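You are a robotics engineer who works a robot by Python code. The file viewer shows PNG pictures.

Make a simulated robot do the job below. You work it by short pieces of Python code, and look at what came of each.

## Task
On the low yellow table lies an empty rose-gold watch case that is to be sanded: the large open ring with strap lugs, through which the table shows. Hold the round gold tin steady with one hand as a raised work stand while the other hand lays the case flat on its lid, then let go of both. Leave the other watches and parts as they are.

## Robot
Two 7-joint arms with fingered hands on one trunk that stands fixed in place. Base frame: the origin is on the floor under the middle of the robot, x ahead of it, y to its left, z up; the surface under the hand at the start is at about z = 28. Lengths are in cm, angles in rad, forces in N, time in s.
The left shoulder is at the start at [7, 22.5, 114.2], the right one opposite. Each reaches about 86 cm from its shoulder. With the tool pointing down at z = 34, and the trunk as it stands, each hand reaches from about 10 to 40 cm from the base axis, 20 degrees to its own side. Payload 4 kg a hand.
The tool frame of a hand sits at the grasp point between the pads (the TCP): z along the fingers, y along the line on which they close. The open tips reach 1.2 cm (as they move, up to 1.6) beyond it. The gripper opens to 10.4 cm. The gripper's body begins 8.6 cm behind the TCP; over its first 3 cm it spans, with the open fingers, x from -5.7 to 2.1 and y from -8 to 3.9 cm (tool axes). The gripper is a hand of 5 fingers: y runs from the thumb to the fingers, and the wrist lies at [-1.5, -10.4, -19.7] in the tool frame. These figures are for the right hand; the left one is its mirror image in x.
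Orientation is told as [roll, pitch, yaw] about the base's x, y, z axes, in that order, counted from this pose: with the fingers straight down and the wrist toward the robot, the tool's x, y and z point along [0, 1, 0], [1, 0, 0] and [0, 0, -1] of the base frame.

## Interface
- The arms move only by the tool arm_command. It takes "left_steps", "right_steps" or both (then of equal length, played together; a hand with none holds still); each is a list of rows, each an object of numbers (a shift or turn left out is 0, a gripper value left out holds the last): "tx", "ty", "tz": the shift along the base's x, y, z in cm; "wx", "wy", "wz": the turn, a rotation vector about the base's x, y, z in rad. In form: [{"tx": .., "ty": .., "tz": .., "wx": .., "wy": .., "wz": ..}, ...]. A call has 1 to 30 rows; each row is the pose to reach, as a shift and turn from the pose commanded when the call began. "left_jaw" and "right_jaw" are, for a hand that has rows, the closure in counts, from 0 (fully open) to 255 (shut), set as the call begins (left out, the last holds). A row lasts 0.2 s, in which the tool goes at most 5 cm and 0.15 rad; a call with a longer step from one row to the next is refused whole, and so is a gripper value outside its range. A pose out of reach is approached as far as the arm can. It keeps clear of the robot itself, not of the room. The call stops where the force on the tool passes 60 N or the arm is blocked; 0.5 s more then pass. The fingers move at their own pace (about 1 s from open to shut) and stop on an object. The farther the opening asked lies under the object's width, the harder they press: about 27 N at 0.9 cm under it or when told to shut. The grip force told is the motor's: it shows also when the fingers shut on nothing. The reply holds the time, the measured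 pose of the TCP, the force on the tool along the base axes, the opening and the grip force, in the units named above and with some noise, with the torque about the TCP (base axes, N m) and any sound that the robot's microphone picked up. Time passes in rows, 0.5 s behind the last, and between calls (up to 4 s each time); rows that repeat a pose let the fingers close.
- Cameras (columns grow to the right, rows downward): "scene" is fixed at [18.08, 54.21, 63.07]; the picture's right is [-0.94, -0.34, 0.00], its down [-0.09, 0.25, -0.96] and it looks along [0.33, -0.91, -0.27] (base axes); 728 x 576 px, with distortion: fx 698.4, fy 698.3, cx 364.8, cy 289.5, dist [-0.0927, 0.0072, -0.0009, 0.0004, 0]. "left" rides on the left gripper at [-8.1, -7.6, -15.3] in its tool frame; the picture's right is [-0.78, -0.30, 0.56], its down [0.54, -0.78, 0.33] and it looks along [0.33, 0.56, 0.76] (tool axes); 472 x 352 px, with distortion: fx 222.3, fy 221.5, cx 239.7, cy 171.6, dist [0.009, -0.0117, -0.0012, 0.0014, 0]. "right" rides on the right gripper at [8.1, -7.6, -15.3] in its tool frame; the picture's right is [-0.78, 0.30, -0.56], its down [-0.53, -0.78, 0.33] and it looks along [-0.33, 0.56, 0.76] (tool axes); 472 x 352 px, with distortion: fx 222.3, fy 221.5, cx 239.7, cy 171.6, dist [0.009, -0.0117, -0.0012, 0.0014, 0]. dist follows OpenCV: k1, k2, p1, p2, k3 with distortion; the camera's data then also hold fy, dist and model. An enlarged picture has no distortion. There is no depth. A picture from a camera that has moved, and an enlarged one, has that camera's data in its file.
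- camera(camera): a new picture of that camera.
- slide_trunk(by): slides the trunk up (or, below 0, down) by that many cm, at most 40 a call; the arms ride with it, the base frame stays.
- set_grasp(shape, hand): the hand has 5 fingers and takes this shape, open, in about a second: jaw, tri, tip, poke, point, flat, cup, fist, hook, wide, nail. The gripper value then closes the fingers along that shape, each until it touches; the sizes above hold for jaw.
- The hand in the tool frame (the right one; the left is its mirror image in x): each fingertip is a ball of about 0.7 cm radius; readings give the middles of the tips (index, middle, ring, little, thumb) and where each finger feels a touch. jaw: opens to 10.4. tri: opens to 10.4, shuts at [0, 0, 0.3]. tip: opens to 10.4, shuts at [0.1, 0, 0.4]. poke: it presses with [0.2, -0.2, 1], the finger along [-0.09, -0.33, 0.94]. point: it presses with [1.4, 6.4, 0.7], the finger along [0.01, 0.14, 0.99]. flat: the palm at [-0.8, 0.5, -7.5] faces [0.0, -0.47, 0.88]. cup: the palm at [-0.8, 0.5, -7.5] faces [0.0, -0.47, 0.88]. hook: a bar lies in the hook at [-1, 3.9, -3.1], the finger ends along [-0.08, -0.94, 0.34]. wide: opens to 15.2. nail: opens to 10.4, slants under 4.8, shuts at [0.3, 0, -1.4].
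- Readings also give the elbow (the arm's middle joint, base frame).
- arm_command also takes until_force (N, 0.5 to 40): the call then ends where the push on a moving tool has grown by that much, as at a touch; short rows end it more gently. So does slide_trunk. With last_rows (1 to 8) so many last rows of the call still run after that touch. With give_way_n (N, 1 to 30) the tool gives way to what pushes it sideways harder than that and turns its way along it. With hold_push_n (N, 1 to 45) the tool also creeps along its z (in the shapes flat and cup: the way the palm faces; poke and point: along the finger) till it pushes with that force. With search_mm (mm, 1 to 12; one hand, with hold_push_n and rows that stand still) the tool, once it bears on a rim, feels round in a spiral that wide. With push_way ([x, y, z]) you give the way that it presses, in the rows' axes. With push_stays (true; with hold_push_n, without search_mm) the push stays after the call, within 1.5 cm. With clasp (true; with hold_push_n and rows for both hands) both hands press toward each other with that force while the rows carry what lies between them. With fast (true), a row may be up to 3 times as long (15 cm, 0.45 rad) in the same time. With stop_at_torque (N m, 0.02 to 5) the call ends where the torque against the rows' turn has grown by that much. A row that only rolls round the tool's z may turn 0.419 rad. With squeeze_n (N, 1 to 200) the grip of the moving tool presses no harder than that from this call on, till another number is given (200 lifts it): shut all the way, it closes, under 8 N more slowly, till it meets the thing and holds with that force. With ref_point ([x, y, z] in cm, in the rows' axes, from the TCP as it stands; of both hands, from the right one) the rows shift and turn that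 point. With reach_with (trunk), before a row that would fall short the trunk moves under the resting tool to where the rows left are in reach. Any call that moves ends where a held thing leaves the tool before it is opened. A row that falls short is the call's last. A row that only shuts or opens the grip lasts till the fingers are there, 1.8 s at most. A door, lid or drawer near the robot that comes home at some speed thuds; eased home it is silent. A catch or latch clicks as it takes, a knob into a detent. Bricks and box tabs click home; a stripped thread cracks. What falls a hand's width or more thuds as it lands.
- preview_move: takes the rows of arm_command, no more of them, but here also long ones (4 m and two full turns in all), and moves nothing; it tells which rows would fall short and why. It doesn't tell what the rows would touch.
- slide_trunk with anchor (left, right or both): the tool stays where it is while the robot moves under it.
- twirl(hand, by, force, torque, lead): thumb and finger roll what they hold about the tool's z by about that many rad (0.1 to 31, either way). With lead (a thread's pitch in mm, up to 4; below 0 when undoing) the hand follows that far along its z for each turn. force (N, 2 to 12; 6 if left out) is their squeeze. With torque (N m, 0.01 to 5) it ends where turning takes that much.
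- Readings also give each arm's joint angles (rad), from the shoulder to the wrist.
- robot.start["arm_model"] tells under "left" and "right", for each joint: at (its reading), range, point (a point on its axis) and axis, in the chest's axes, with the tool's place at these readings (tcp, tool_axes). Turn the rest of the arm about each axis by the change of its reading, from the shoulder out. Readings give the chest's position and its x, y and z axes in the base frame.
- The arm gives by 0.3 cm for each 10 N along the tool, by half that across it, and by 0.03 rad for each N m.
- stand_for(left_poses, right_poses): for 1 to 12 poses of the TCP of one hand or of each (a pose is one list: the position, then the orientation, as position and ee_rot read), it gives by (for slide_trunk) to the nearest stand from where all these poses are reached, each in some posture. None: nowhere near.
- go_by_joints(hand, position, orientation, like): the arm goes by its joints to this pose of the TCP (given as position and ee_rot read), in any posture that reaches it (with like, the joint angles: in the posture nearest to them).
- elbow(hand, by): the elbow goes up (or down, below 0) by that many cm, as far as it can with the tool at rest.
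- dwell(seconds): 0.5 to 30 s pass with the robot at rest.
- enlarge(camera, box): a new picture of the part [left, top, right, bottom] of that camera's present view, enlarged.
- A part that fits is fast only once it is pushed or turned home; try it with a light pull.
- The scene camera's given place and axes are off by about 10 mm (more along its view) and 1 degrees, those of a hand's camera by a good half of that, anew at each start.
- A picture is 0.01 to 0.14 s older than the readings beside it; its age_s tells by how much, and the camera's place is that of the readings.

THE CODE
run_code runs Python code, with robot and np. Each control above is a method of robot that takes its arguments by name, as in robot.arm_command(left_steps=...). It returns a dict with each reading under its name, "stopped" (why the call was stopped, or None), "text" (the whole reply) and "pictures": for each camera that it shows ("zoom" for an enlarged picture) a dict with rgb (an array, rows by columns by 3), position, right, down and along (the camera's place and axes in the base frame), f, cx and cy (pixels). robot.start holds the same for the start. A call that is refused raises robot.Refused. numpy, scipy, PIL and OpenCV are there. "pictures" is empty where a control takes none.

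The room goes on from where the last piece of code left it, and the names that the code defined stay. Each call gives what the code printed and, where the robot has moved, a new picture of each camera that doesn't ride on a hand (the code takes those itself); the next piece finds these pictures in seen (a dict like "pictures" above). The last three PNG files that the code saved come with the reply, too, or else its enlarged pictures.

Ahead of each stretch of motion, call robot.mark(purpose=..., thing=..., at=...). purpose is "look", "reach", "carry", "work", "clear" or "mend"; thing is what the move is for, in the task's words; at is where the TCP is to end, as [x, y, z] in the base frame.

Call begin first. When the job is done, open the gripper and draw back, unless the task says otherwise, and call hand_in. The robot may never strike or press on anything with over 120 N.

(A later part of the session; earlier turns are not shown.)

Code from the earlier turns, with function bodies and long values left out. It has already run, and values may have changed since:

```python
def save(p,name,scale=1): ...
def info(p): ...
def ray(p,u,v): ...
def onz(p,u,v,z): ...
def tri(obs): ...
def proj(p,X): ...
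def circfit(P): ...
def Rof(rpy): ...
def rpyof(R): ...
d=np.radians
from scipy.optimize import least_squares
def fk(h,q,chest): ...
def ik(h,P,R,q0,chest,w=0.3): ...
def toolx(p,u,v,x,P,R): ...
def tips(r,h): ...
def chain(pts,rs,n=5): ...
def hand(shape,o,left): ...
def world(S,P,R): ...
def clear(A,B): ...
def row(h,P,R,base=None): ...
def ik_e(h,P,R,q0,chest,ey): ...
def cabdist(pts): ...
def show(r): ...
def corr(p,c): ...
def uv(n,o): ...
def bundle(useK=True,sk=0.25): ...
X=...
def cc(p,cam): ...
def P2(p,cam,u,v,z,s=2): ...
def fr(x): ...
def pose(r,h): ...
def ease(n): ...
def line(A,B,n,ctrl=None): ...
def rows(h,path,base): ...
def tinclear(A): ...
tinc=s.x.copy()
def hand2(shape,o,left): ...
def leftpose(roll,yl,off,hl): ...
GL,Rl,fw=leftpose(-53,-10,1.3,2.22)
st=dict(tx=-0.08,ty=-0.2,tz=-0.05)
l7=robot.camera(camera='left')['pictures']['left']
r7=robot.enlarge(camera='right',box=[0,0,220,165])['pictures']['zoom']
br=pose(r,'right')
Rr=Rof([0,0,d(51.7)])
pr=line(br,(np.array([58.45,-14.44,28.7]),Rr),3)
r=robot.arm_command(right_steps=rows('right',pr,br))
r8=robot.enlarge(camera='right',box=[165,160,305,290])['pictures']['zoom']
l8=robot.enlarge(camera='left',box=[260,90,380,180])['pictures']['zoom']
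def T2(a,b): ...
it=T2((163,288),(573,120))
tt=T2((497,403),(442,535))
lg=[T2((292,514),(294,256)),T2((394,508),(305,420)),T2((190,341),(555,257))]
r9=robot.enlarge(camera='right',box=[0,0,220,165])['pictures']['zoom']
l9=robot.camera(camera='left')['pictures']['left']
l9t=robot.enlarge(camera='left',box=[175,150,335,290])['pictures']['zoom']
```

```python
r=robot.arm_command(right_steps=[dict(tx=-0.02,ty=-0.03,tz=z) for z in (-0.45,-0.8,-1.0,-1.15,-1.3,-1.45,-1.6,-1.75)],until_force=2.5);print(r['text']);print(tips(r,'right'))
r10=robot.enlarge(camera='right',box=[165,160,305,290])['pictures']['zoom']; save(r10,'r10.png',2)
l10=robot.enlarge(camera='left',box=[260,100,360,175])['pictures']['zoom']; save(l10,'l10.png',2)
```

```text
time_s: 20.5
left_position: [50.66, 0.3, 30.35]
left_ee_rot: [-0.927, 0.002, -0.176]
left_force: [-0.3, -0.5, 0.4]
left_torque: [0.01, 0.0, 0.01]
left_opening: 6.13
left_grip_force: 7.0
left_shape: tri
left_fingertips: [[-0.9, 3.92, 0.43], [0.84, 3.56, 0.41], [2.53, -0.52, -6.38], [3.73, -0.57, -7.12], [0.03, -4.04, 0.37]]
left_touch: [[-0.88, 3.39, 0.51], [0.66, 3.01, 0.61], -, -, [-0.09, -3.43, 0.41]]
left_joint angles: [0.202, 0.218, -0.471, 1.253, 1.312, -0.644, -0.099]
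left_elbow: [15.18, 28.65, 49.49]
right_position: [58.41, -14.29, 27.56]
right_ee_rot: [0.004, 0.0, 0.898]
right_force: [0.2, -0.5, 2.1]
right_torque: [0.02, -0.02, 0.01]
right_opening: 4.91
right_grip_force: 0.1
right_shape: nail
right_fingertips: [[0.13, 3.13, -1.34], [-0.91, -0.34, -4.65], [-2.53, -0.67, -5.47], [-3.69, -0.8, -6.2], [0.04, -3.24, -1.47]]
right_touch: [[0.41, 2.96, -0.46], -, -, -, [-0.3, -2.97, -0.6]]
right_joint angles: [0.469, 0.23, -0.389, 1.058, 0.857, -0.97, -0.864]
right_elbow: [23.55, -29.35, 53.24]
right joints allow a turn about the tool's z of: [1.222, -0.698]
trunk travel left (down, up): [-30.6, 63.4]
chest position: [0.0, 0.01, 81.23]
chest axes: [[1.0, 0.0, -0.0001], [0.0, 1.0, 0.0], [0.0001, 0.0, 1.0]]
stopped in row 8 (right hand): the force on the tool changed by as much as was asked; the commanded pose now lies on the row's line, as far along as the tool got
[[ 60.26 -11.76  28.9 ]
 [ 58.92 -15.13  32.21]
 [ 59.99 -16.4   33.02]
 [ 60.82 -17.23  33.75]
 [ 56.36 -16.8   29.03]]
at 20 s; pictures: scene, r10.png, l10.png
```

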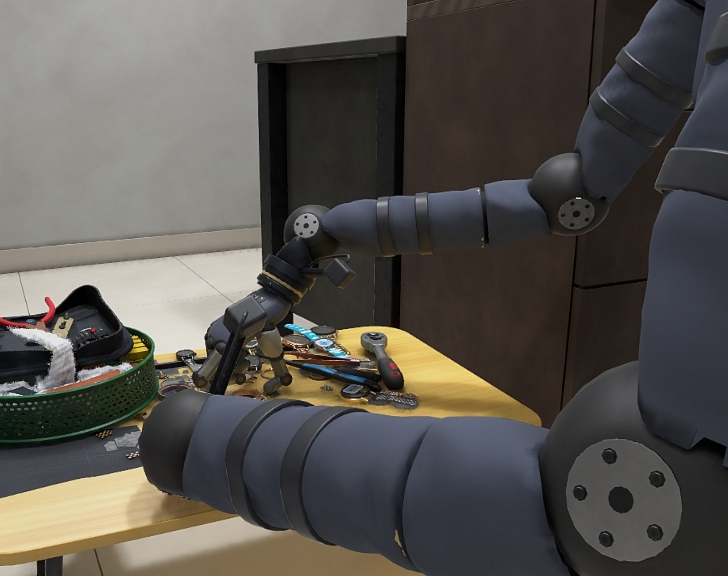

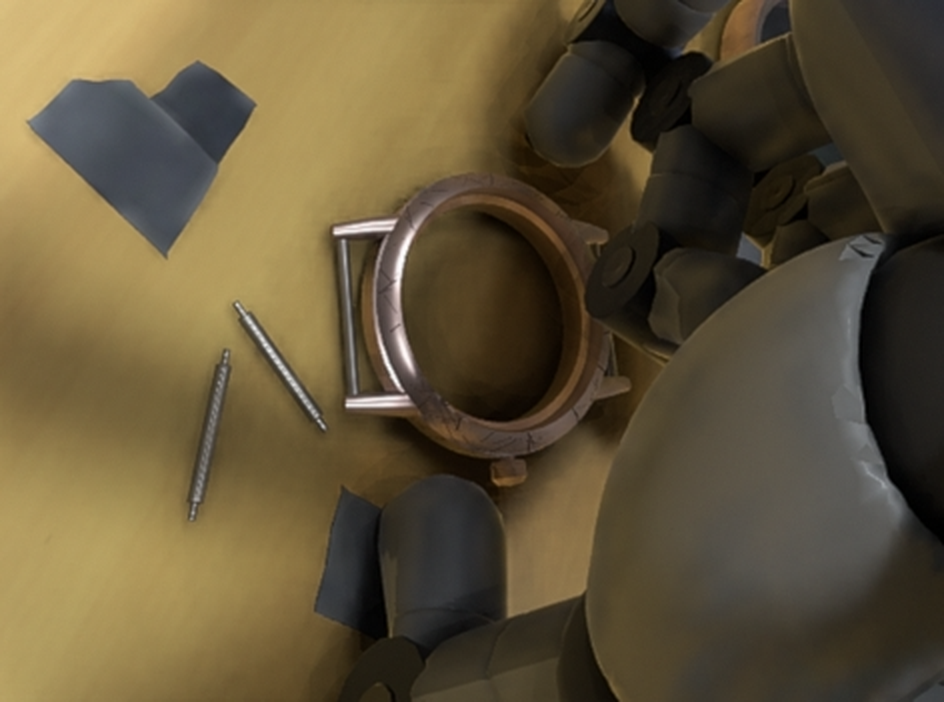

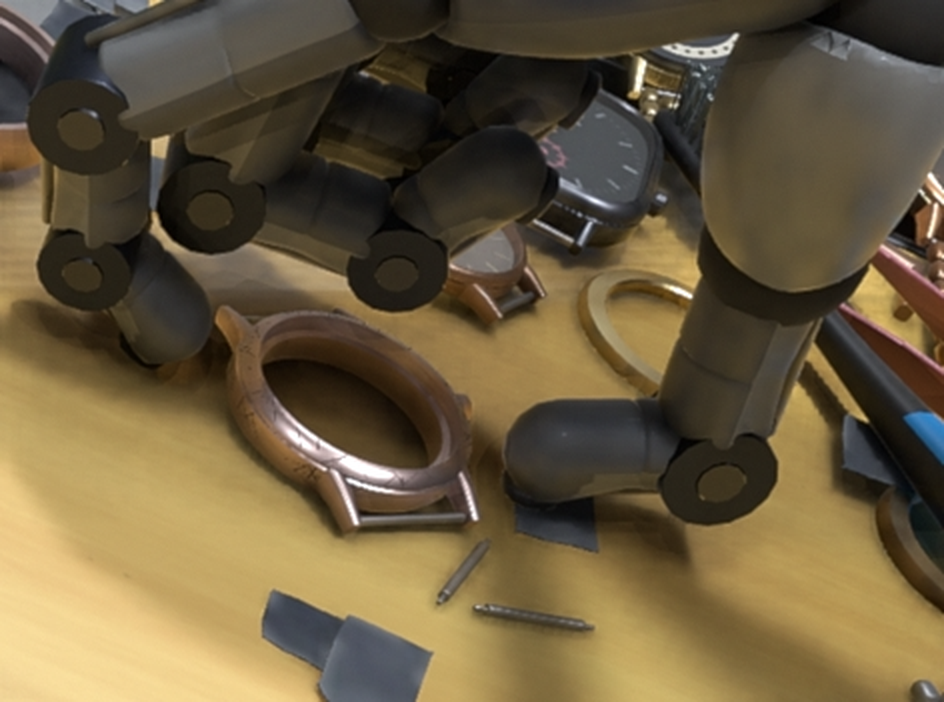

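```python
robot.mark(purpose='reach',thing='rose-gold watch case',at=[58.45,-14.4,27.6])
r=robot.arm_command(right_steps=[{}]*4,right_jaw=255,squeeze_n=5,hold_push_n=2);print(r['text']);print(tips(r,'right'))
r11=robot.enlarge(camera='right',box=[165,160,305,290])['pictures']['zoom']; save(r11,'r11.png',2)
l11=robot.enlarge(camera='left',box=[260,100,360,175])['pictures']['zoom']; save(l11,'l11.png',2)
```

```text
time_s: 22.6
left_position: [50.66, 0.3, 30.36]
left_ee_rot: [-0.927, 0.002, -0.178]
left_force: [-0.6, -0.3, 0.2]
left_mean force: [0.16, 0.02, -0.1]
left_torque: [0.03, 0.02, -0.01]
left_opening: 6.13
left_grip_force: 6.7
left_shape: tri
left_fingertips: [[-0.9, 3.92, 0.43], [0.84, 3.56, 0.41], [2.53, -0.52, -6.38], [3.73, -0.57, -7.12], [0.03, -4.04, 0.37]]
left_touch: [[-0.94, 3.41, 0.49], [0.79, 3.0, 0.63], -, -, [-0.04, -3.4, 0.38]]
left_joint angles: [0.202, 0.218, -0.471, 1.253, 1.312, -0.644, -0.099]
left_elbow: [15.18, 28.65, 49.49]
right_position: [58.37, -14.3, 27.33]
right_ee_rot: [0.004, 0.0, 0.898]
right_force: [-0.4, 0.5, 0.9]
right_mean force: [-0.78, -0.62, 2.62]
right_torque: [0.02, 0.03, 0.01]
right_opening: 3.34
right_grip_force: 5.8
right_shape: nail
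right_fingertips: [[0.18, 2.31, -1.27], [-1.0, -0.22, -5.78], [-2.58, -0.52, -6.34], [-3.54, -0.6, -6.89], [0.28, -2.59, -1.47]]
right_touch: [[0.17, 1.91, -1.44], -, -, -, [0.02, -2.04, -1.27]]
right_joint angles: [0.469, 0.229, -0.391, 1.052, 0.857, -0.969, -0.867]
right_elbow: [23.08, -29.41, 52.93]
right joints allow a turn about the tool's z of: [1.222, -0.698]
trunk travel left (down, up): [-30.6, 63.4]
chest position: [-0.01, 0.01, 81.23]
chest axes: [[1.0, -0.0001, 0.0], [0.0001, 1.0, 0.0], [0.0, 0.0, 1.0]]
[[ 59.67 -12.38  28.6 ]
 [ 59.03 -15.11  33.11]
 [ 60.08 -16.33  33.66]
 [ 60.79 -16.99  34.21]
 [ 56.54 -16.15  28.8 ]]
at 23 s; pictures: scene, r11.png, l11.png
```

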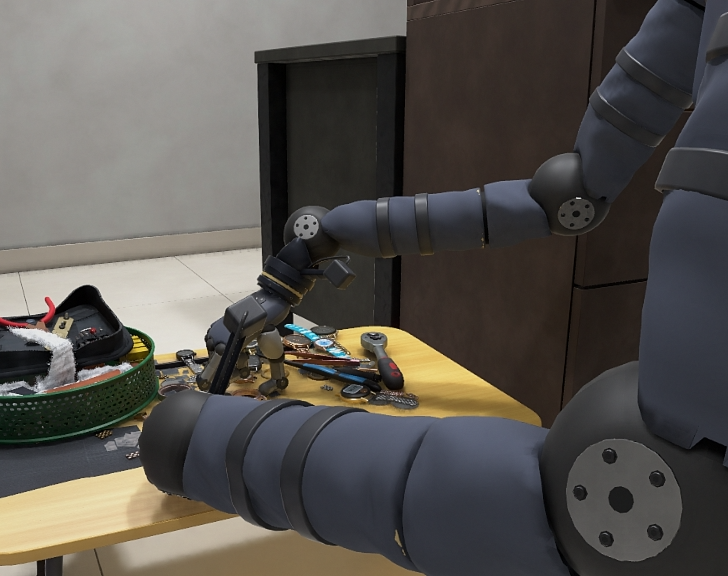

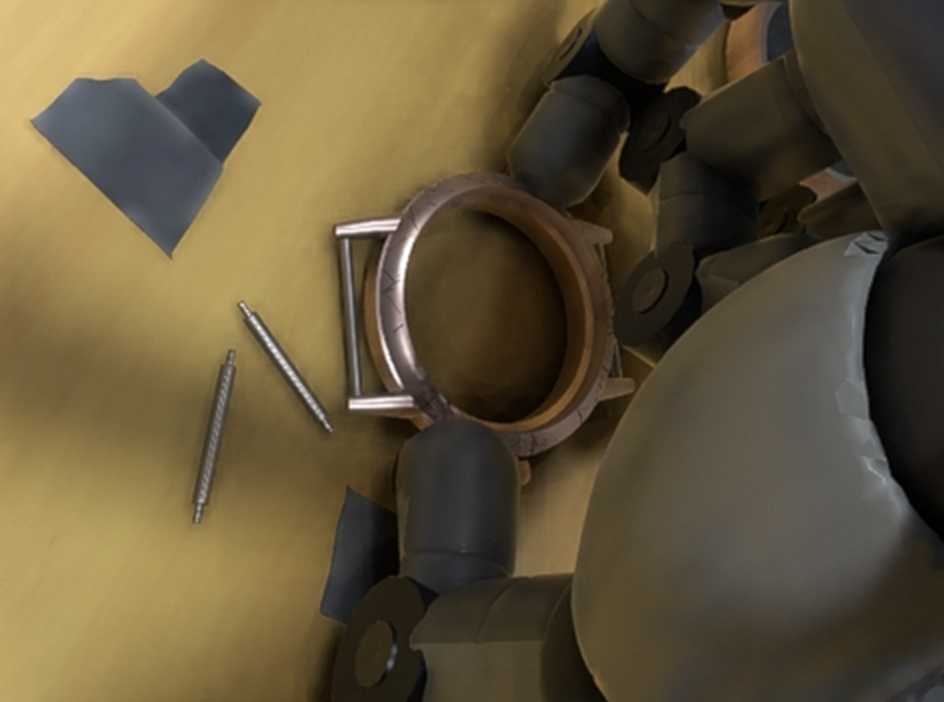

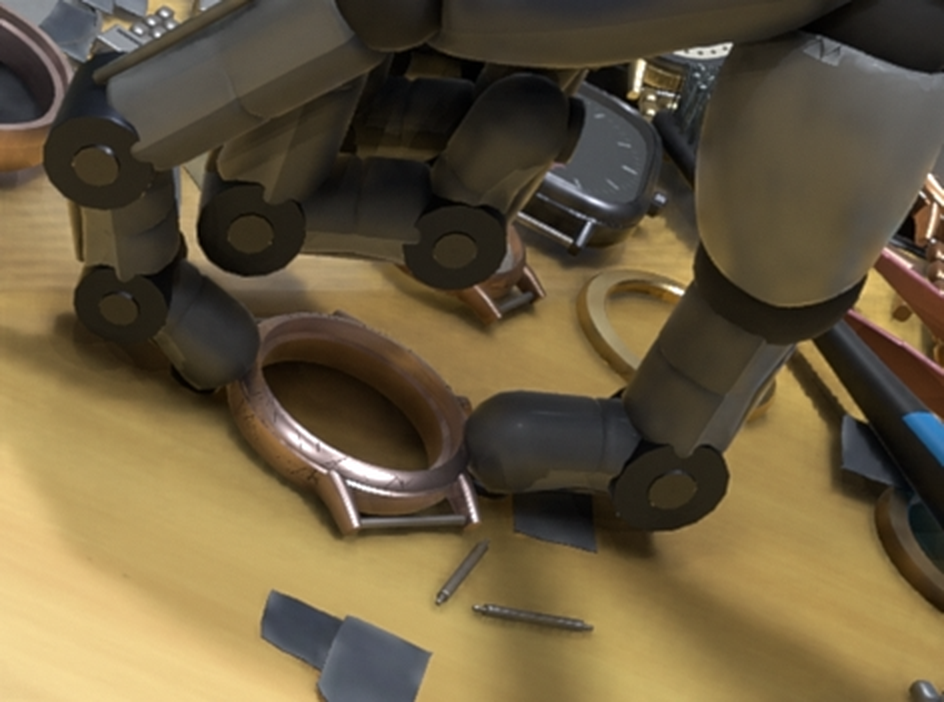

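```python
rdG=r
robot.mark(purpose='carry',thing='rose-gold watch case',at=[50.4,-1.2,30.6])
r=robot.arm_command(right_steps=[dict(tz=z) for z in (0.4,1.1,1.9,2.7)]);print(r['text']);print(tips(r,'right'))
r12=robot.enlarge(camera='right',box=[165,160,305,290])['pictures']['zoom']; save(r12,'r12.png',2)
l12=robot.enlarge(camera='left',box=[260,85,360,160])['pictures']['zoom']; save(l12,'l12.png',2)
```

```text
time_s: 23.9
left_position: [50.67, 0.3, 30.35]
left_ee_rot: [-0.927, 0.002, -0.178]
left_force: [0.3, 0.3, 1.2]
left_torque: [-0.02, -0.01, 0.01]
left_opening: 6.13
left_grip_force: 6.8
left_shape: tri
left_fingertips: [[-0.9, 3.92, 0.43], [0.84, 3.56, 0.41], [2.53, -0.52, -6.38], [3.73, -0.57, -7.12], [0.03, -4.04, 0.37]]
left_touch: [[-0.91, 3.37, 0.55], [0.77, 3.0, 0.57], -, -, [-0.08, -3.38, 0.35]]
left_joint angles: [0.202, 0.218, -0.471, 1.253, 1.311, -0.644, -0.099]
left_elbow: [15.18, 28.65, 49.49]
right_position: [58.38, -14.47, 30.1]
right_ee_rot: [0.004, 0.0, 0.898]
right_force: [-0.3, -1.1, 0.0]
right_torque: [0.01, -0.04, 0.01]
right_opening: 3.29
right_grip_force: 5.2
right_shape: nail
right_fingertips: [[0.19, 2.32, -1.32], [-1.0, -0.22, -5.78], [-2.58, -0.52, -6.34], [-3.68, -0.7, -6.89], [0.28, -2.59, -1.47]]
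right_touch: [[0.17, 1.88, -1.32], -, -, -, [0.15, -1.98, -1.14]]
right_joint angles: [0.461, 0.257, -0.389, 1.159, 0.836, -1.033, -0.794]
right_elbow: [22.76, -30.03, 53.1]
right joints allow a turn about the tool's z of: [1.222, -0.873]
trunk travel left (down, up): [-30.6, 63.4]
chest position: [0.01, 0.01, 81.23]
chest axes: [[1.0, 0.0, -0.0002], [0.0, 1.0, 0.0], [0.0002, 0.0, 1.0]]
[[ 59.68 -12.54  31.42]
 [ 59.04 -15.28  35.88]
 [ 60.09 -16.5   36.43]
 [ 60.84 -17.33  36.98]
 [ 56.55 -16.32  31.57]]
at 24 s; pictures: scene, r12.png, l12.png
```

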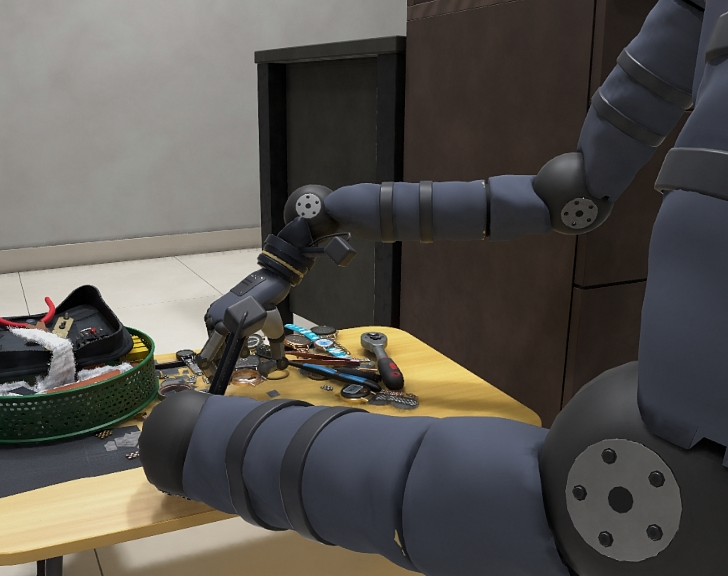

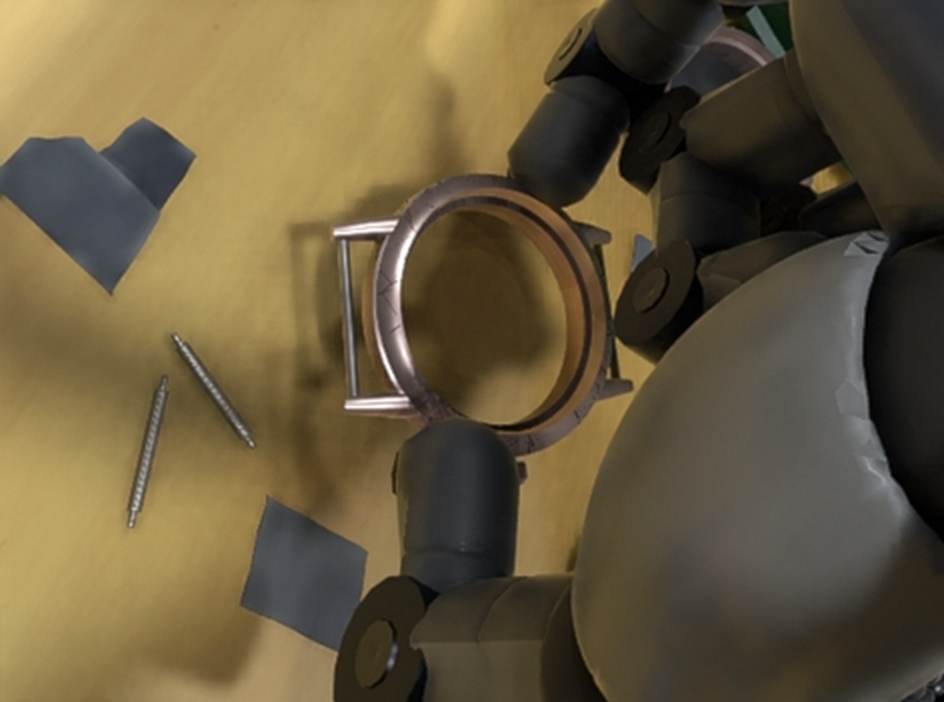

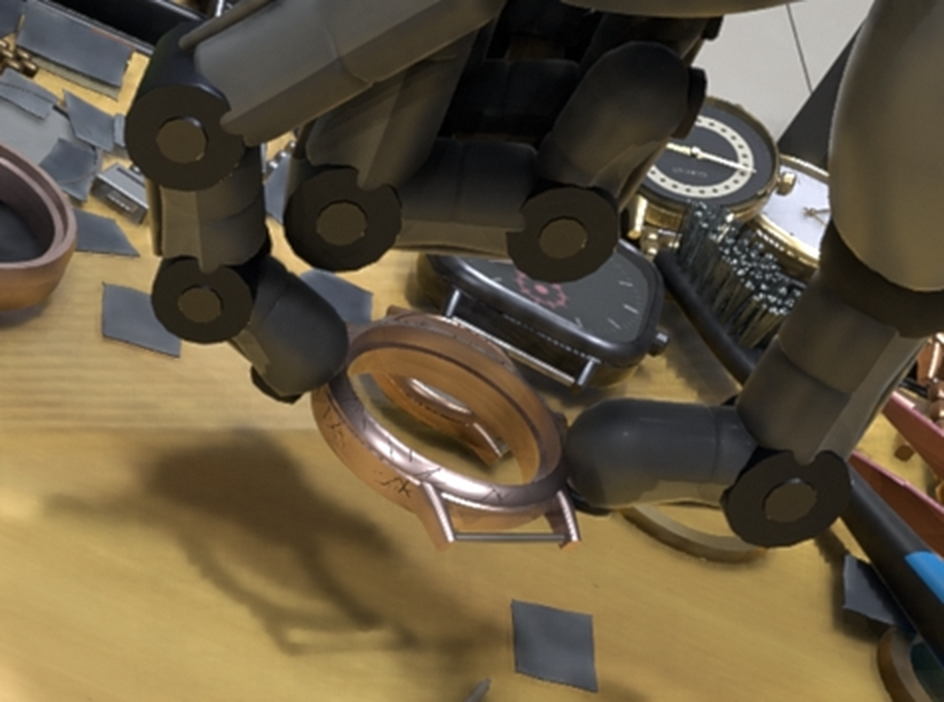

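```python
PLh,RLh=pose(r,'left');PRh,RRh=pose(r,'right')
tp=[PLh+RLh@np.array(t) for t in r['left_touch'] if t is not None];print(tp,[np.hypot(*(p[:2]-tinc[:2])) for p in tp])
rims=[(l9t,'left',2,[(272,250),(290,186),(340,137),(420,119),(520,148),(600,212),(645,290),(650,335),(620,415),(560,457),(490,466),(400,443),(330,390),(288,320)]),
(r7,'right',2,[(156,200),(175,135),(230,100),(300,89),(420,112),(540,182),(610,258),(629,325),(610,380),(560,415),(480,428),(380,415),(280,368),(195,290)])]
s=least_squares(fr,[50.4,-1,31.1,3.45]);print('tin now',s.x,np.abs(s.fun).max());tin2=s.x.copy()
for nm,(u,v,x) in {'iPIP':(729,111,-1.65),'iDIP':(701,251,-1.55),'itip':(668,322,-.8)}.items(): print('L',nm,toolx(cc(r7,'right'),u/2,v/2,x,PLh,RLh))
for nm,o in {'tIP':None}.items(): print('L tIP',toolx(cc(l9t,'left'),470/2,538/2,-.85,PLh,RLh))
for nm,(u,v,x) in {'iPIP':(181,139,1.2),'iDIP':(199,302,.85),'mPIP':(341,222,-.3),'mDIP':(563,237,-.3),'tIP':(790,501,.9)}.items(): print('R',nm,toolx(cc(l12,'left'),u/2,v/2,x,PRh,RRh))
```

```text
[array([53.81, -1.27, 30.74]), array([53.62, -0.22, 29.39]), array([47.29,  0.58, 30.21])] [np.float64(3.45027304722336), np.float64(3.30982520688877), np.float64(3.431500872651654)]
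tin now [50.35 -0.82 31.09  3.52] 0.18045044175925584
L iPIP [-1.65  4.41 -3.92]
L iDIP [-1.55  4.38 -1.32]
L itip [-0.8   4.13  0.09]
L tIP [-0.85 -4.78 -1.74]
R iPIP [ 1.2   5.55 -4.31]
R iDIP [ 0.85  4.29 -1.99]
R mPIP [-0.3   2.77 -3.24]
R mDIP [-0.3  -0.07 -4.16]
R tIP [ 0.9  -4.61 -2.28]
at 24 s; pictures: none, as the robot has not moved
```

```python
def common(S):
    for x in (1.0,-0.5,-2,-4.2): S+=chain([(x,2.2,-9),(x*.7-.2,-2.5,-11.6),(x*.6-.5,-4.5,-13.2)],[1.3,1.7,2.1],6)
    S+=chain([(-1.5,-5.5,-14),(-1.5,-10.4,-19.7)],[3.8,4.5])
    S+=chain([(8.1,-7.6,-15.3),(8.7,-8.6,-16.7),(2,-8,-17)],[2.5,2.5,1.2])
    return np.array(S)
def HRm(t):  # t=0 holding, 1 open to 4.9
    m=lambda a,b:np.array(a)*(1-t)+np.array(b)*t
    S=chain([m((.2,-2.55,-1.45),(.1,-3.2,-1.4)),m((.1,-4.7,-2.2),(0,-5.35,-2.45)),(0,-4,-5.9),(0,-3.5,-7.8),(0,-3.2,-9.4)],[.75,1.05,1.15,1.5,1.5])
    S+=chain([m((.2,2.35,-1.3),(.1,3.15,-1.35)),m((.2,4.2,-1.9),(.2,4.8,-2.15)),m((.5,5.45,-4.2),(.5,5.85,-4.7)),(1.0,3.05,-8.3)],[.7,.85,.9,1.1],8)
    S+=chain([m((-1,-.2,-5.8),(-.9,-.35,-4.7)),m((-1,-.1,-4),(-1,.45,-3.3)),m((-1.1,2.7,-3.1),(-1.1,3.5,-3.4)),(-1,3,-8.3)],[.7,.85,.9,1.1])
    S+=chain([(-2.5,-.75,-5.4),(-2.7,-.2,-3.9),m((-2.9,2.1,-3.6),(-2.9,2.8,-3.7)),(-2.9,2.6,-8.3)],[.7,.85,.9,1.1])
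    S+=chain([(-3.6,-.8,-6.2),(-4.1,-.4,-4.9),(-4.6,1.9,-4.7),(-4.7,2.0,-8.3)],[.7,.85,.9,1.1])
    return common(S)
S=chain([(0,-4.05,.35),(0,-4.7,-1.9),(0,-3.9,-5.5),(0,-3.4,-7.8),(0,-3.2,-9.4)],[.75,1.05,1.15,1.5,1.5])
S+=chain([(.85,3.95,.4),(.85,4.5,-1.25),(.95,4.55,-3.85),(1.0,3.05,-8.3)],[.7,.85,.9,1.1],8)
S+=chain([(-.85,3.6,.4),(-1,4.8,-1.1),(-1.1,5.3,-4),(-1,3,-8.3)],[.7,.85,.9,1.1])
S+=chain([(-2.5,-.55,-6.4),(-2.7,-.6,-4.5),(-2.9,2.1,-3.6),(-2.9,2.6,-8.3)],[.7,.85,.9,1.1])
S+=chain([(-3.6,-.8,-7),(-4.1,-.4,-5.2),(-4.6,1.6,-4.7),(-4.7,2.0,-8.3)],[.7,.85,.9,1.1])
HLh=common(S);HLh[:,0]*=-1
A=world(HLh,PLh,RLh)
coff=np.array([-.1,-.06,0])
def placeP(yr,sh,z):
    Rp=Rof([0,0,d(yr)]);P=np.array([tinc[0],tinc[1],z])+sh*fw-Rp@coff;return P,Rp
for sh in (0,.3):
  for yr in (60,66,72,78,84):
    print(sh,yr,[clear(A,world(HRm(t),placeP(yr,sh+s_,30.5+z)[0],Rof([0,0,d(yr)])))[0].item() for t,z,s_ in ((0,0,0),(0,1,0),(0,2,0),(.7,0,0),(1,0,0),(1,1,0),(1,2,0),(1,3,0),(1,2,.8))])
```

```text
0 60 [0.6, 0.5, 0.4, 0.3, 0.2, 0.1, 0.1, 0.5, 0.9]
0 66 [0.6, 0.7, 0.6, 0.4, 0.3, 0.3, 0.2, 0.6, 1.0]
0 72 [0.6, 0.9, 0.7, 0.3, 0.2, 0.4, 0.4, 0.7, 1.1]
0 78 [0.6, 1.1, 1.0, 0.4, 0.3, 0.7, 0.6, 0.8, 1.4]
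0 84 [0.5, 0.7, 1.1, 0.5, 0.4, 0.6, 0.9, 1.1, 1.5]
0.3 60 [0.7, 0.6, 0.7, 0.4, 0.3, 0.3, 0.4, 0.8, 1.1]
0.3 66 [0.8, 1.0, 0.9, 0.5, 0.4, 0.5, 0.5, 0.8, 1.2]
0.3 72 [0.7, 1.2, 1.0, 0.5, 0.4, 0.7, 0.7, 0.9, 1.4]
0.3 78 [0.7, 1.3, 1.3, 0.5, 0.4, 0.9, 0.9, 1.1, 1.6]
0.3 84 [0.7, 0.9, 1.3, 0.6, 0.6, 0.8, 1.2, 1.4, 1.7]
at 24 s; pictures: none, as the robot has not moved
```

```python
Pp,Rp=placeP(80,.3,30.5);hov=Pp+[0,0,1.2]
br=pose(r,'right')
pr=line(br,(hov,Rp),12,ctrl=[[57.5,-13.5,34.0],[50.2,-5.5,34.0]])
H0=HRm(0)
for P,R_ in pr: print(P,clear(A,world(H0,P,R_))[0],round(tinclear(world(H0,P,R_)),1))
pv=robot.preview_move(right_steps=rows('right',pr+[(Pp,Rp)],br));print(pv['text'])
if 'every row is in reach' in pv['text']:
    robot.mark(purpose='carry',thing='rose-gold watch case',at=[float(x) for x in Pp])
    r=robot.arm_command(right_steps=rows('right',pr,br));print(r['text'])
    r13=robot.camera(camera='right')['pictures']['right']; save(r13,'r13.png',2)
    l13=robot.camera(camera='left')['pictures']['left']; save(l13,'l13.png',2)
    r13z=robot.enlarge(camera='right',box=[145,130,325,300])['pictures']['zoom']; save(r13z,'r13z.png',2)
```

```text
[ 58.33 -14.41  30.3 ] 10.0 10.1
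[ 58.12 -14.18  30.83] 9.8 9.8
[ 57.62 -13.62  31.57] 9.1 9.1
[ 56.73 -12.59  32.32] 7.9 7.7
[ 55.46 -11.04  32.91] 6.2 6.0
[53.97 -9.07 33.22] 4.4 4.1
[52.52 -6.94 33.23] 2.9 2.7
[51.37 -4.92 32.97] 2.4 2.2
[50.65 -3.24 32.56] 2.5 1.8
[50.33 -2.05 32.13] 2.0 1.3
[50.25 -1.35 31.82] 1.5 1.0
[50.24 -1.12 31.7 ] 1.2 0.9
every row is in reach
right fingertips at the last pose, as now bent (base frame): [[50.5, 1.3, 31.7], [51.1, -1.5, 36.1], [52.6, -2.0, 36.8], [53.8, -2.3, 37.3], [49.6, -3.6, 31.9]]
time_s: 26.5
left_position: [50.66, 0.3, 30.35]
left_ee_rot: [-0.927, 0.002, -0.178]
left_force: [0.0, -0.2, 0.2]
left_torque: [-0.01, -0.05, -0.01]
left_opening: 6.13
left_grip_force: 6.8
left_shape: tri
left_fingertips: [[-0.9, 3.92, 0.43], [0.84, 3.56, 0.41], [2.53, -0.52, -6.38], [3.73, -0.57, -7.12], [0.03, -4.04, 0.37]]
left_touch: [[-0.88, 3.45, 0.5], [0.63, 3.03, 0.61], -, -, [-0.1, -3.4, 0.4]]
left_joint angles: [0.202, 0.218, -0.471, 1.255, 1.311, -0.644, -0.099]
left_elbow: [15.18, 28.65, 49.49]
right_position: [50.3, -1.19, 31.72]
right_ee_rot: [-0.001, 0.002, 1.392]
right_force: [-0.6, 0.4, 0.1]
right_torque: [0.02, -0.03, -0.02]
right_opening: 3.29
right_grip_force: 4.6
right_shape: nail
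right_fingertips: [[0.19, 2.32, -1.32], [-1.0, -0.22, -5.78], [-2.58, -0.52, -6.34], [-3.68, -0.7, -6.89], [0.28, -2.59, -1.47]]
right_touch: [[0.25, 1.88, -1.29], -, -, -, [0.08, -1.97, -1.16]]
right_joint angles: [0.469, 0.185, -0.654, 1.302, 0.92, -1.169, -0.935]
right_elbow: [23.21, -27.19, 52.76]
right joints allow a turn about the tool's z of: [1.222, -1.396]
trunk travel left (down, up): [-30.6, 63.4]
chest position: [0.01, 0.02, 81.23]
chest axes: [[1.0, 0.0, -0.0002], [0.0, 1.0, -0.0001], [0.0002, 0.0001, 1.0]]
at 27 s; pictures: scene, r13.png, l13.png, r13z.png
```

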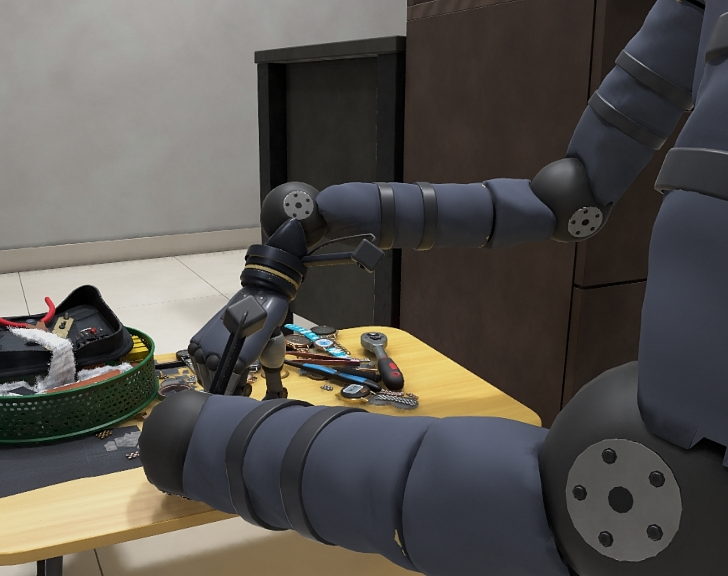

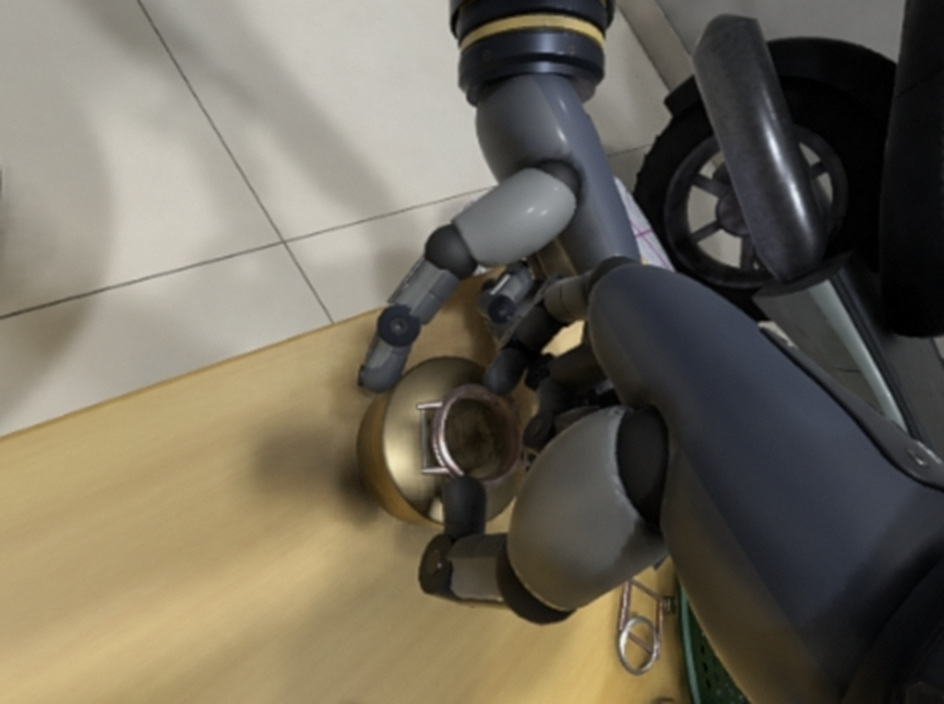

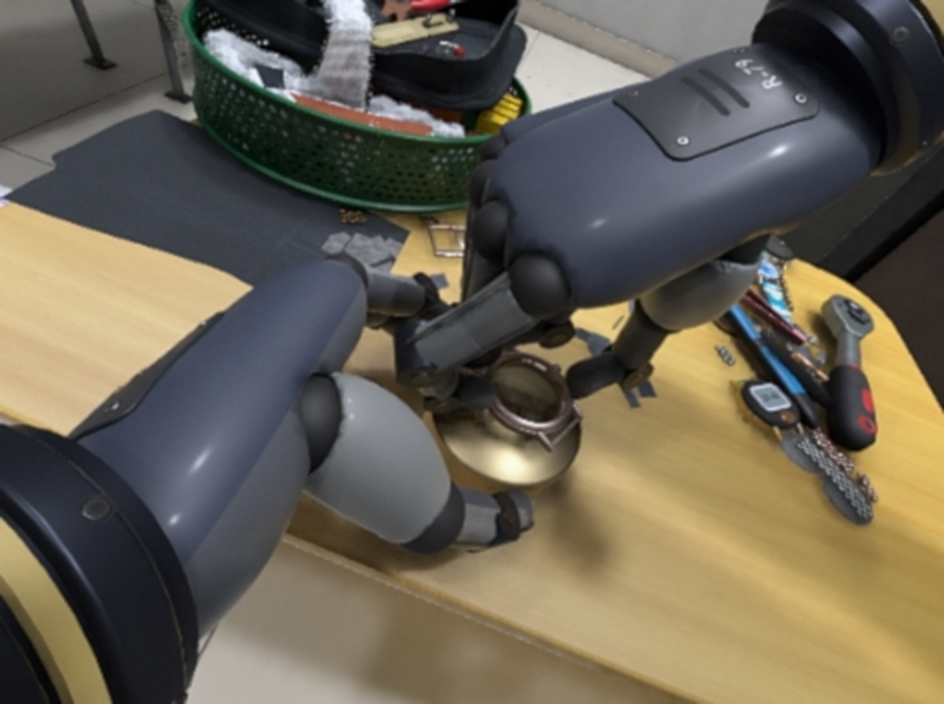

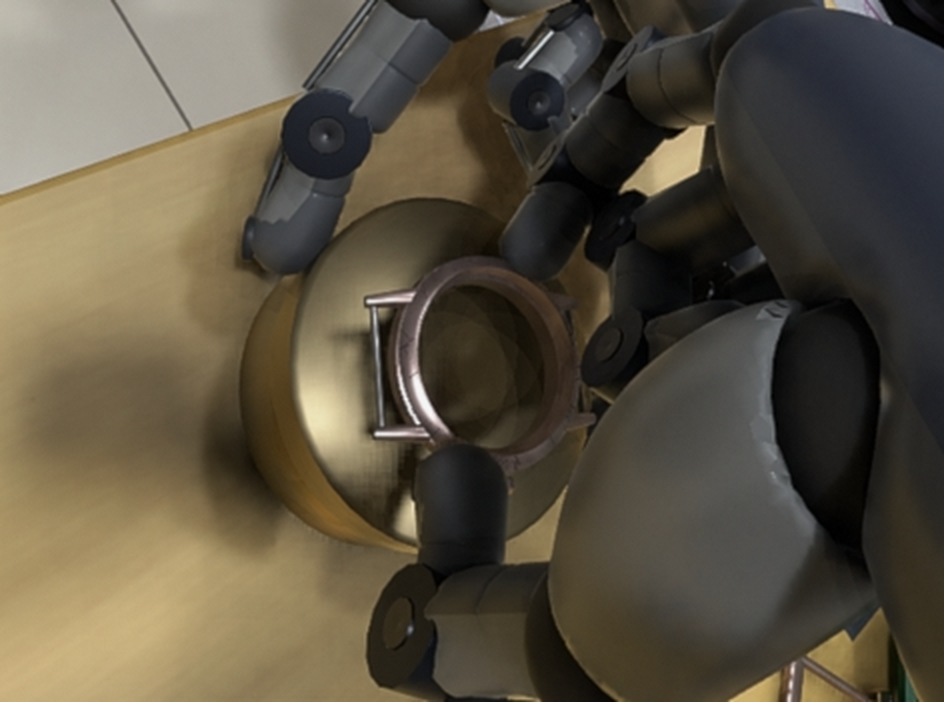

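```python
tc=circfit([P2(r13z,'right',u,v,31.15) for u,v in [(292,370),(301,290),(335,232),(380,205),(430,198),(490,214),(305,440),(345,500),(400,538),(530,525),(570,478)]]);print('lid',tc)
cs=circfit([P2(r13z,'right',u,v,31.72+.72+.6) for u,v in [(398,360),(410,295),(440,264),(480,256),(555,310),(575,370),(550,445),(520,468),(415,420)]]);print('case',cs)
dxy=np.clip(tc[0]+0.2*fw[:2]-cs[0],-.2,.2);print(dxy)
robot.mark(purpose='carry',thing='rose-gold watch case',at=[50.3,-1.15,30.5])
r=robot.arm_command(right_steps=[dict(tx=float(dxy[0]*min(1,-z/.7)),ty=float(dxy[1]*min(1,-z/.7)),tz=z) for z in (-0.4,-0.7,-0.9,-1.05,-1.2,-1.35,-1.5,-1.65,-1.8)],until_force=2);print(r['text'])
r14=robot.enlarge(camera='right',box=[145,130,325,300])['pictures']['zoom']; save(r14,'r14.png',2)
l14=robot.enlarge(camera='left',box=[175,140,335,280])['pictures']['zoom']; save(l14,'l14.png',2)
```

```text
lid (array([50.51, -0.95]), np.float64(3.468), array([-0.04,  0.  ,  0.05,  0.01, -0.03, -0.02,  0.02, -0.  , -0.02,
        0.  ,  0.02]))
case (array([50.17, -1.36]), np.float64(1.914), array([-0.03,  0.01,  0.02,  0.01, -0.03,  0.02, -0.01,  0.02,  0.01]))
[0.2 0.2]
time_s: 28.2
left_position: [50.66, 0.3, 30.34]
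left_ee_rot: [-0.927, 0.002, -0.178]
left_force: [-1.3, 1.1, 0.6]
left_torque: [0.05, -0.02, -0.01]
left_opening: 6.13
left_grip_force: 7.2
left_shape: tri
left_fingertips: [[-0.9, 3.92, 0.43], [0.84, 3.56, 0.41], [2.53, -0.52, -6.38], [3.73, -0.57, -7.12], [0.03, -4.04, 0.37]]
left_touch: [[-0.92, 3.38, 0.49], [0.72, 3.06, 0.54], -, -, [-0.12, -3.38, 0.34]]
left_joint angles: [0.202, 0.218, -0.471, 1.253, 1.312, -0.644, -0.101]
left_elbow: [15.18, 28.65, 49.49]
right_position: [50.48, -0.93, 30.71]
right_ee_rot: [-0.003, 0.002, 1.392]
right_force: [0.6, -0.5, 0.7]
right_torque: [-0.03, 0.0, 0.0]
right_opening: 3.29
right_grip_force: 5.9
right_shape: nail
right_fingertips: [[0.19, 2.32, -1.32], [-1.0, -0.22, -5.78], [-2.58, -0.52, -6.34], [-3.68, -0.7, -6.89], [0.28, -2.59, -1.47]]
right_touch: [[0.17, 1.92, -1.32], -, -, -, [0.16, -1.9, -1.24]]
right_joint angles: [0.469, 0.171, -0.66, 1.265, 0.92, -1.145, -0.956]
right_elbow: [23.25, -26.93, 52.63]
right joints allow a turn about the tool's z of: [1.222, -1.222]
trunk travel left (down, up): [-30.6, 63.4]
chest position: [0.0, 0.01, 81.22]
chest axes: [[1.0, 0.0, -0.0002], [0.0, 1.0, 0.0], [0.0002, 0.0, 1.0]]
stopped in row 6 (right hand): the force on the tool changed by as much as was asked; the commanded pose now lies on the row's line, as far along as the tool got
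at 28 s; pictures: scene, r14.png, l14.png
```

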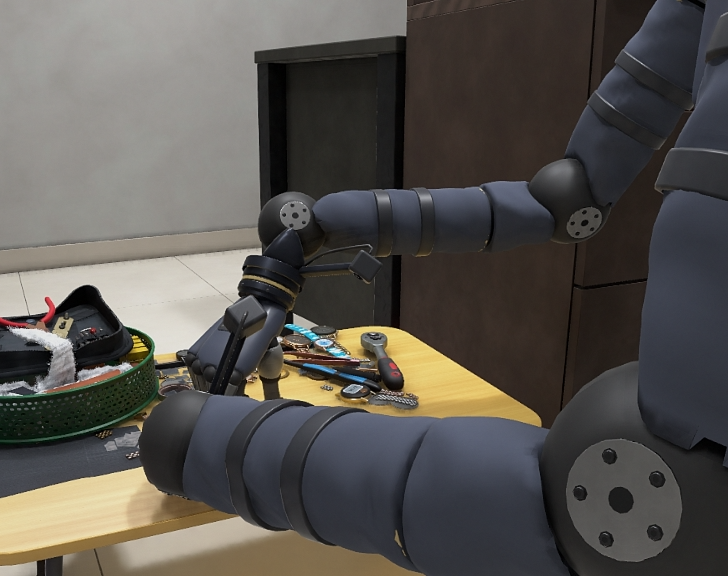

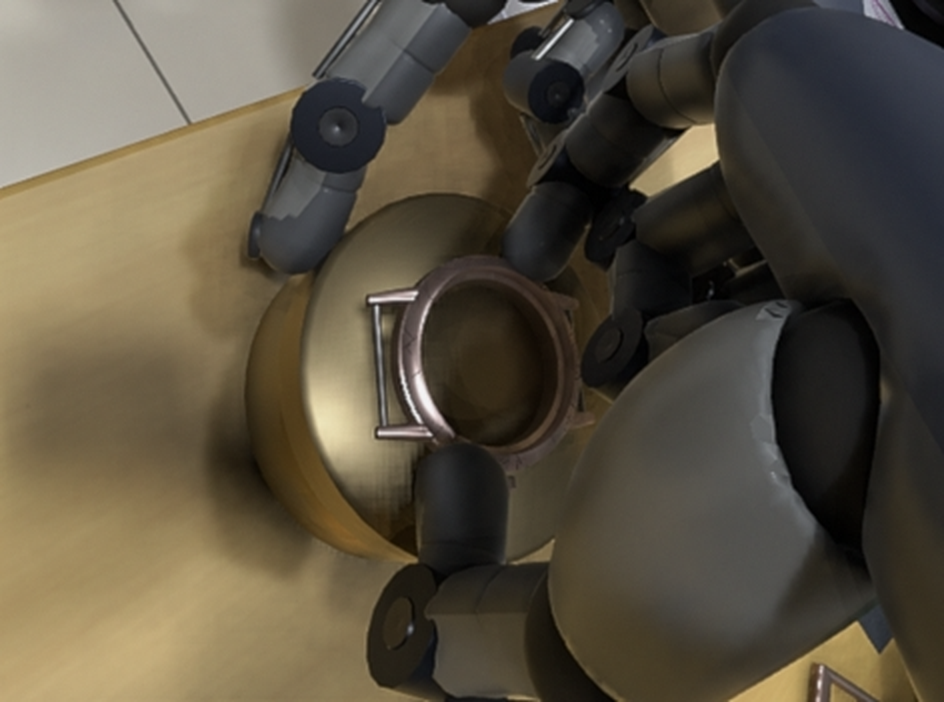

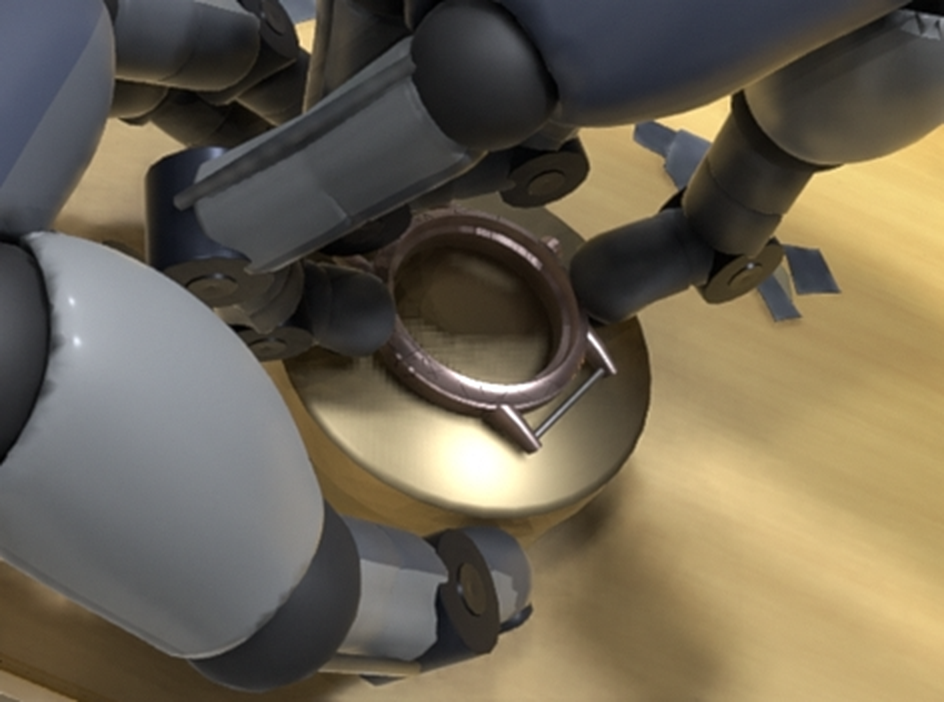

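```python
br=pose(r,'right')
up=br[0]+[0,0,1.5];out=np.array([50.0,-9.5,38.5])
path=[(br[0]+[0,0,.5],br[1]),(br[0]+[0,0,1.2],br[1])]
n=7
for s_ in np.sin(np.linspace(0,np.pi/2,n+1)[1:]):
    pts=[path[1][0],path[1][0]+[0,-.3,2.5],out]
    path.append((pts[0]*(1-s_)**2+2*s_*(1-s_)*pts[1]+pts[2]*s_**2,br[1]))
H1=HRm(.8)
print([clear(A,world(H1,P,R_))[0].item() for P,R_ in [br]+path])
robot.mark(purpose='clear',thing='rose-gold watch case',at=[float(x) for x in out])
r=robot.arm_command(right_steps=[{}]*2,right_jaw=143);show(r);print(r.get('right_touch'),r['right_fingertips'])
r15=robot.enlarge(camera='right',box=[145,130,325,300])['pictures']['zoom']; save(r15,'r15.png',2)
if r['right_opening']>4.3 and np.linalg.norm(r['right_force'])<4:
    r=robot.arm_command(right_steps=rows('right',path,br));print(r['text'])
    r16=robot.enlarge(camera='right',box=[110,110,290,280])['pictures']['zoom']; save(r16,'r16.png',2)
    l16=robot.enlarge(camera='left',box=[175,140,335,280])['pictures']['zoom']; save(l16,'l16.png',2)
```

```text
[0.4, 0.6, 0.8, 1.3, 2.8, 4.5, 6.2, 7.8, 8.9, 9.3]
stopped None; time_s 29.9; left_position [50.67, 0.3, 30.35]; left_ee_rot [-0.927, 0.002, -0.178]; left_force [0.0, 0.7, -0.7]; left_opening 6.13; left_grip_force 7.1; left_elbow [15.18, 28.65, 49.49]; right_position [50.45, -0.94, 30.69]; right_ee_rot [-0.003, 0.002, 1.392]; right_force [-0.8, 1.2, 0.2]; right_opening 4.51; right_grip_force 0.1; right_elbow [23.32, -26.9, 52.59]; chest position [0.0, 0.01, 81.23]; 
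None [[0.1, 2.99, -1.43], [-0.9, -0.44, -4.75], [-2.46, -0.73, -5.55], [-3.7, -0.9, -6.3], [0.09, -3.01, -1.37]]
time_s: 32.9
left_position: [50.67, 0.34, 30.39]
left_ee_rot: [-0.925, 0.004, -0.176]
left_force: [-0.2, 0.5, -0.4]
left_torque: [-0.01, -0.01, 0.02]
left_opening: 6.13
left_grip_force: 7.1
left_shape: tri
left_fingertips: [[-0.9, 3.92, 0.43], [0.84, 3.56, 0.41], [2.53, -0.52, -6.38], [3.73, -0.57, -7.12], [-0.06, -4.0, 0.34]]
left_touch: [[-0.93, 3.43, 0.45], [0.67, 2.98, 0.6], -, -, [-0.19, -3.42, 0.36]]
left_joint angles: [0.201, 0.222, -0.469, 1.258, 1.307, -0.642, -0.094]
left_elbow: [15.18, 28.65, 49.49]
right_position: [49.9, -6.2, 37.5]
right_ee_rot: [0.002, -0.013, 1.402]
right_force: [-0.5, 0.5, 0.3]
right_torque: [-0.01, -0.02, 0.04]
right_opening: 4.46
right_grip_force: 0.1
right_shape: nail
right_fingertips: [[0.1, 2.99, -1.43], [-0.9, -0.44, -4.75], [-2.46, -0.73, -5.55], [-3.63, -0.77, -6.17], [0.09, -3.01, -1.37]]
right_joint angles: [0.438, 0.286, -0.525, 1.52, 0.972, -1.354, -0.913]
right_elbow: [21.92, -30.89, 52.78]
right joints allow a turn about the tool's z of: [1.571, -2.443]
the right forearm leant on something, up to 59 N
trunk travel left (down, up): [-30.6, 63.4]
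chest position: [0.0, 0.01, 81.2]
chest axes: [[1.0, -0.0011, -0.0002], [0.0011, 1.0, 0.0], [0.0002, 0.0, 1.0]]
hardest press of base, trunk or arm so far: 55 N
stops so far: 1
stopped in row 9 (right hand): the arm was blocked (forearm on something outside); the commanded pose is now the measured one
at 33 s; hardest press of base, trunk or arm so far: 55 N; pictures: scene, r15.png, r16.png, l16.png
```

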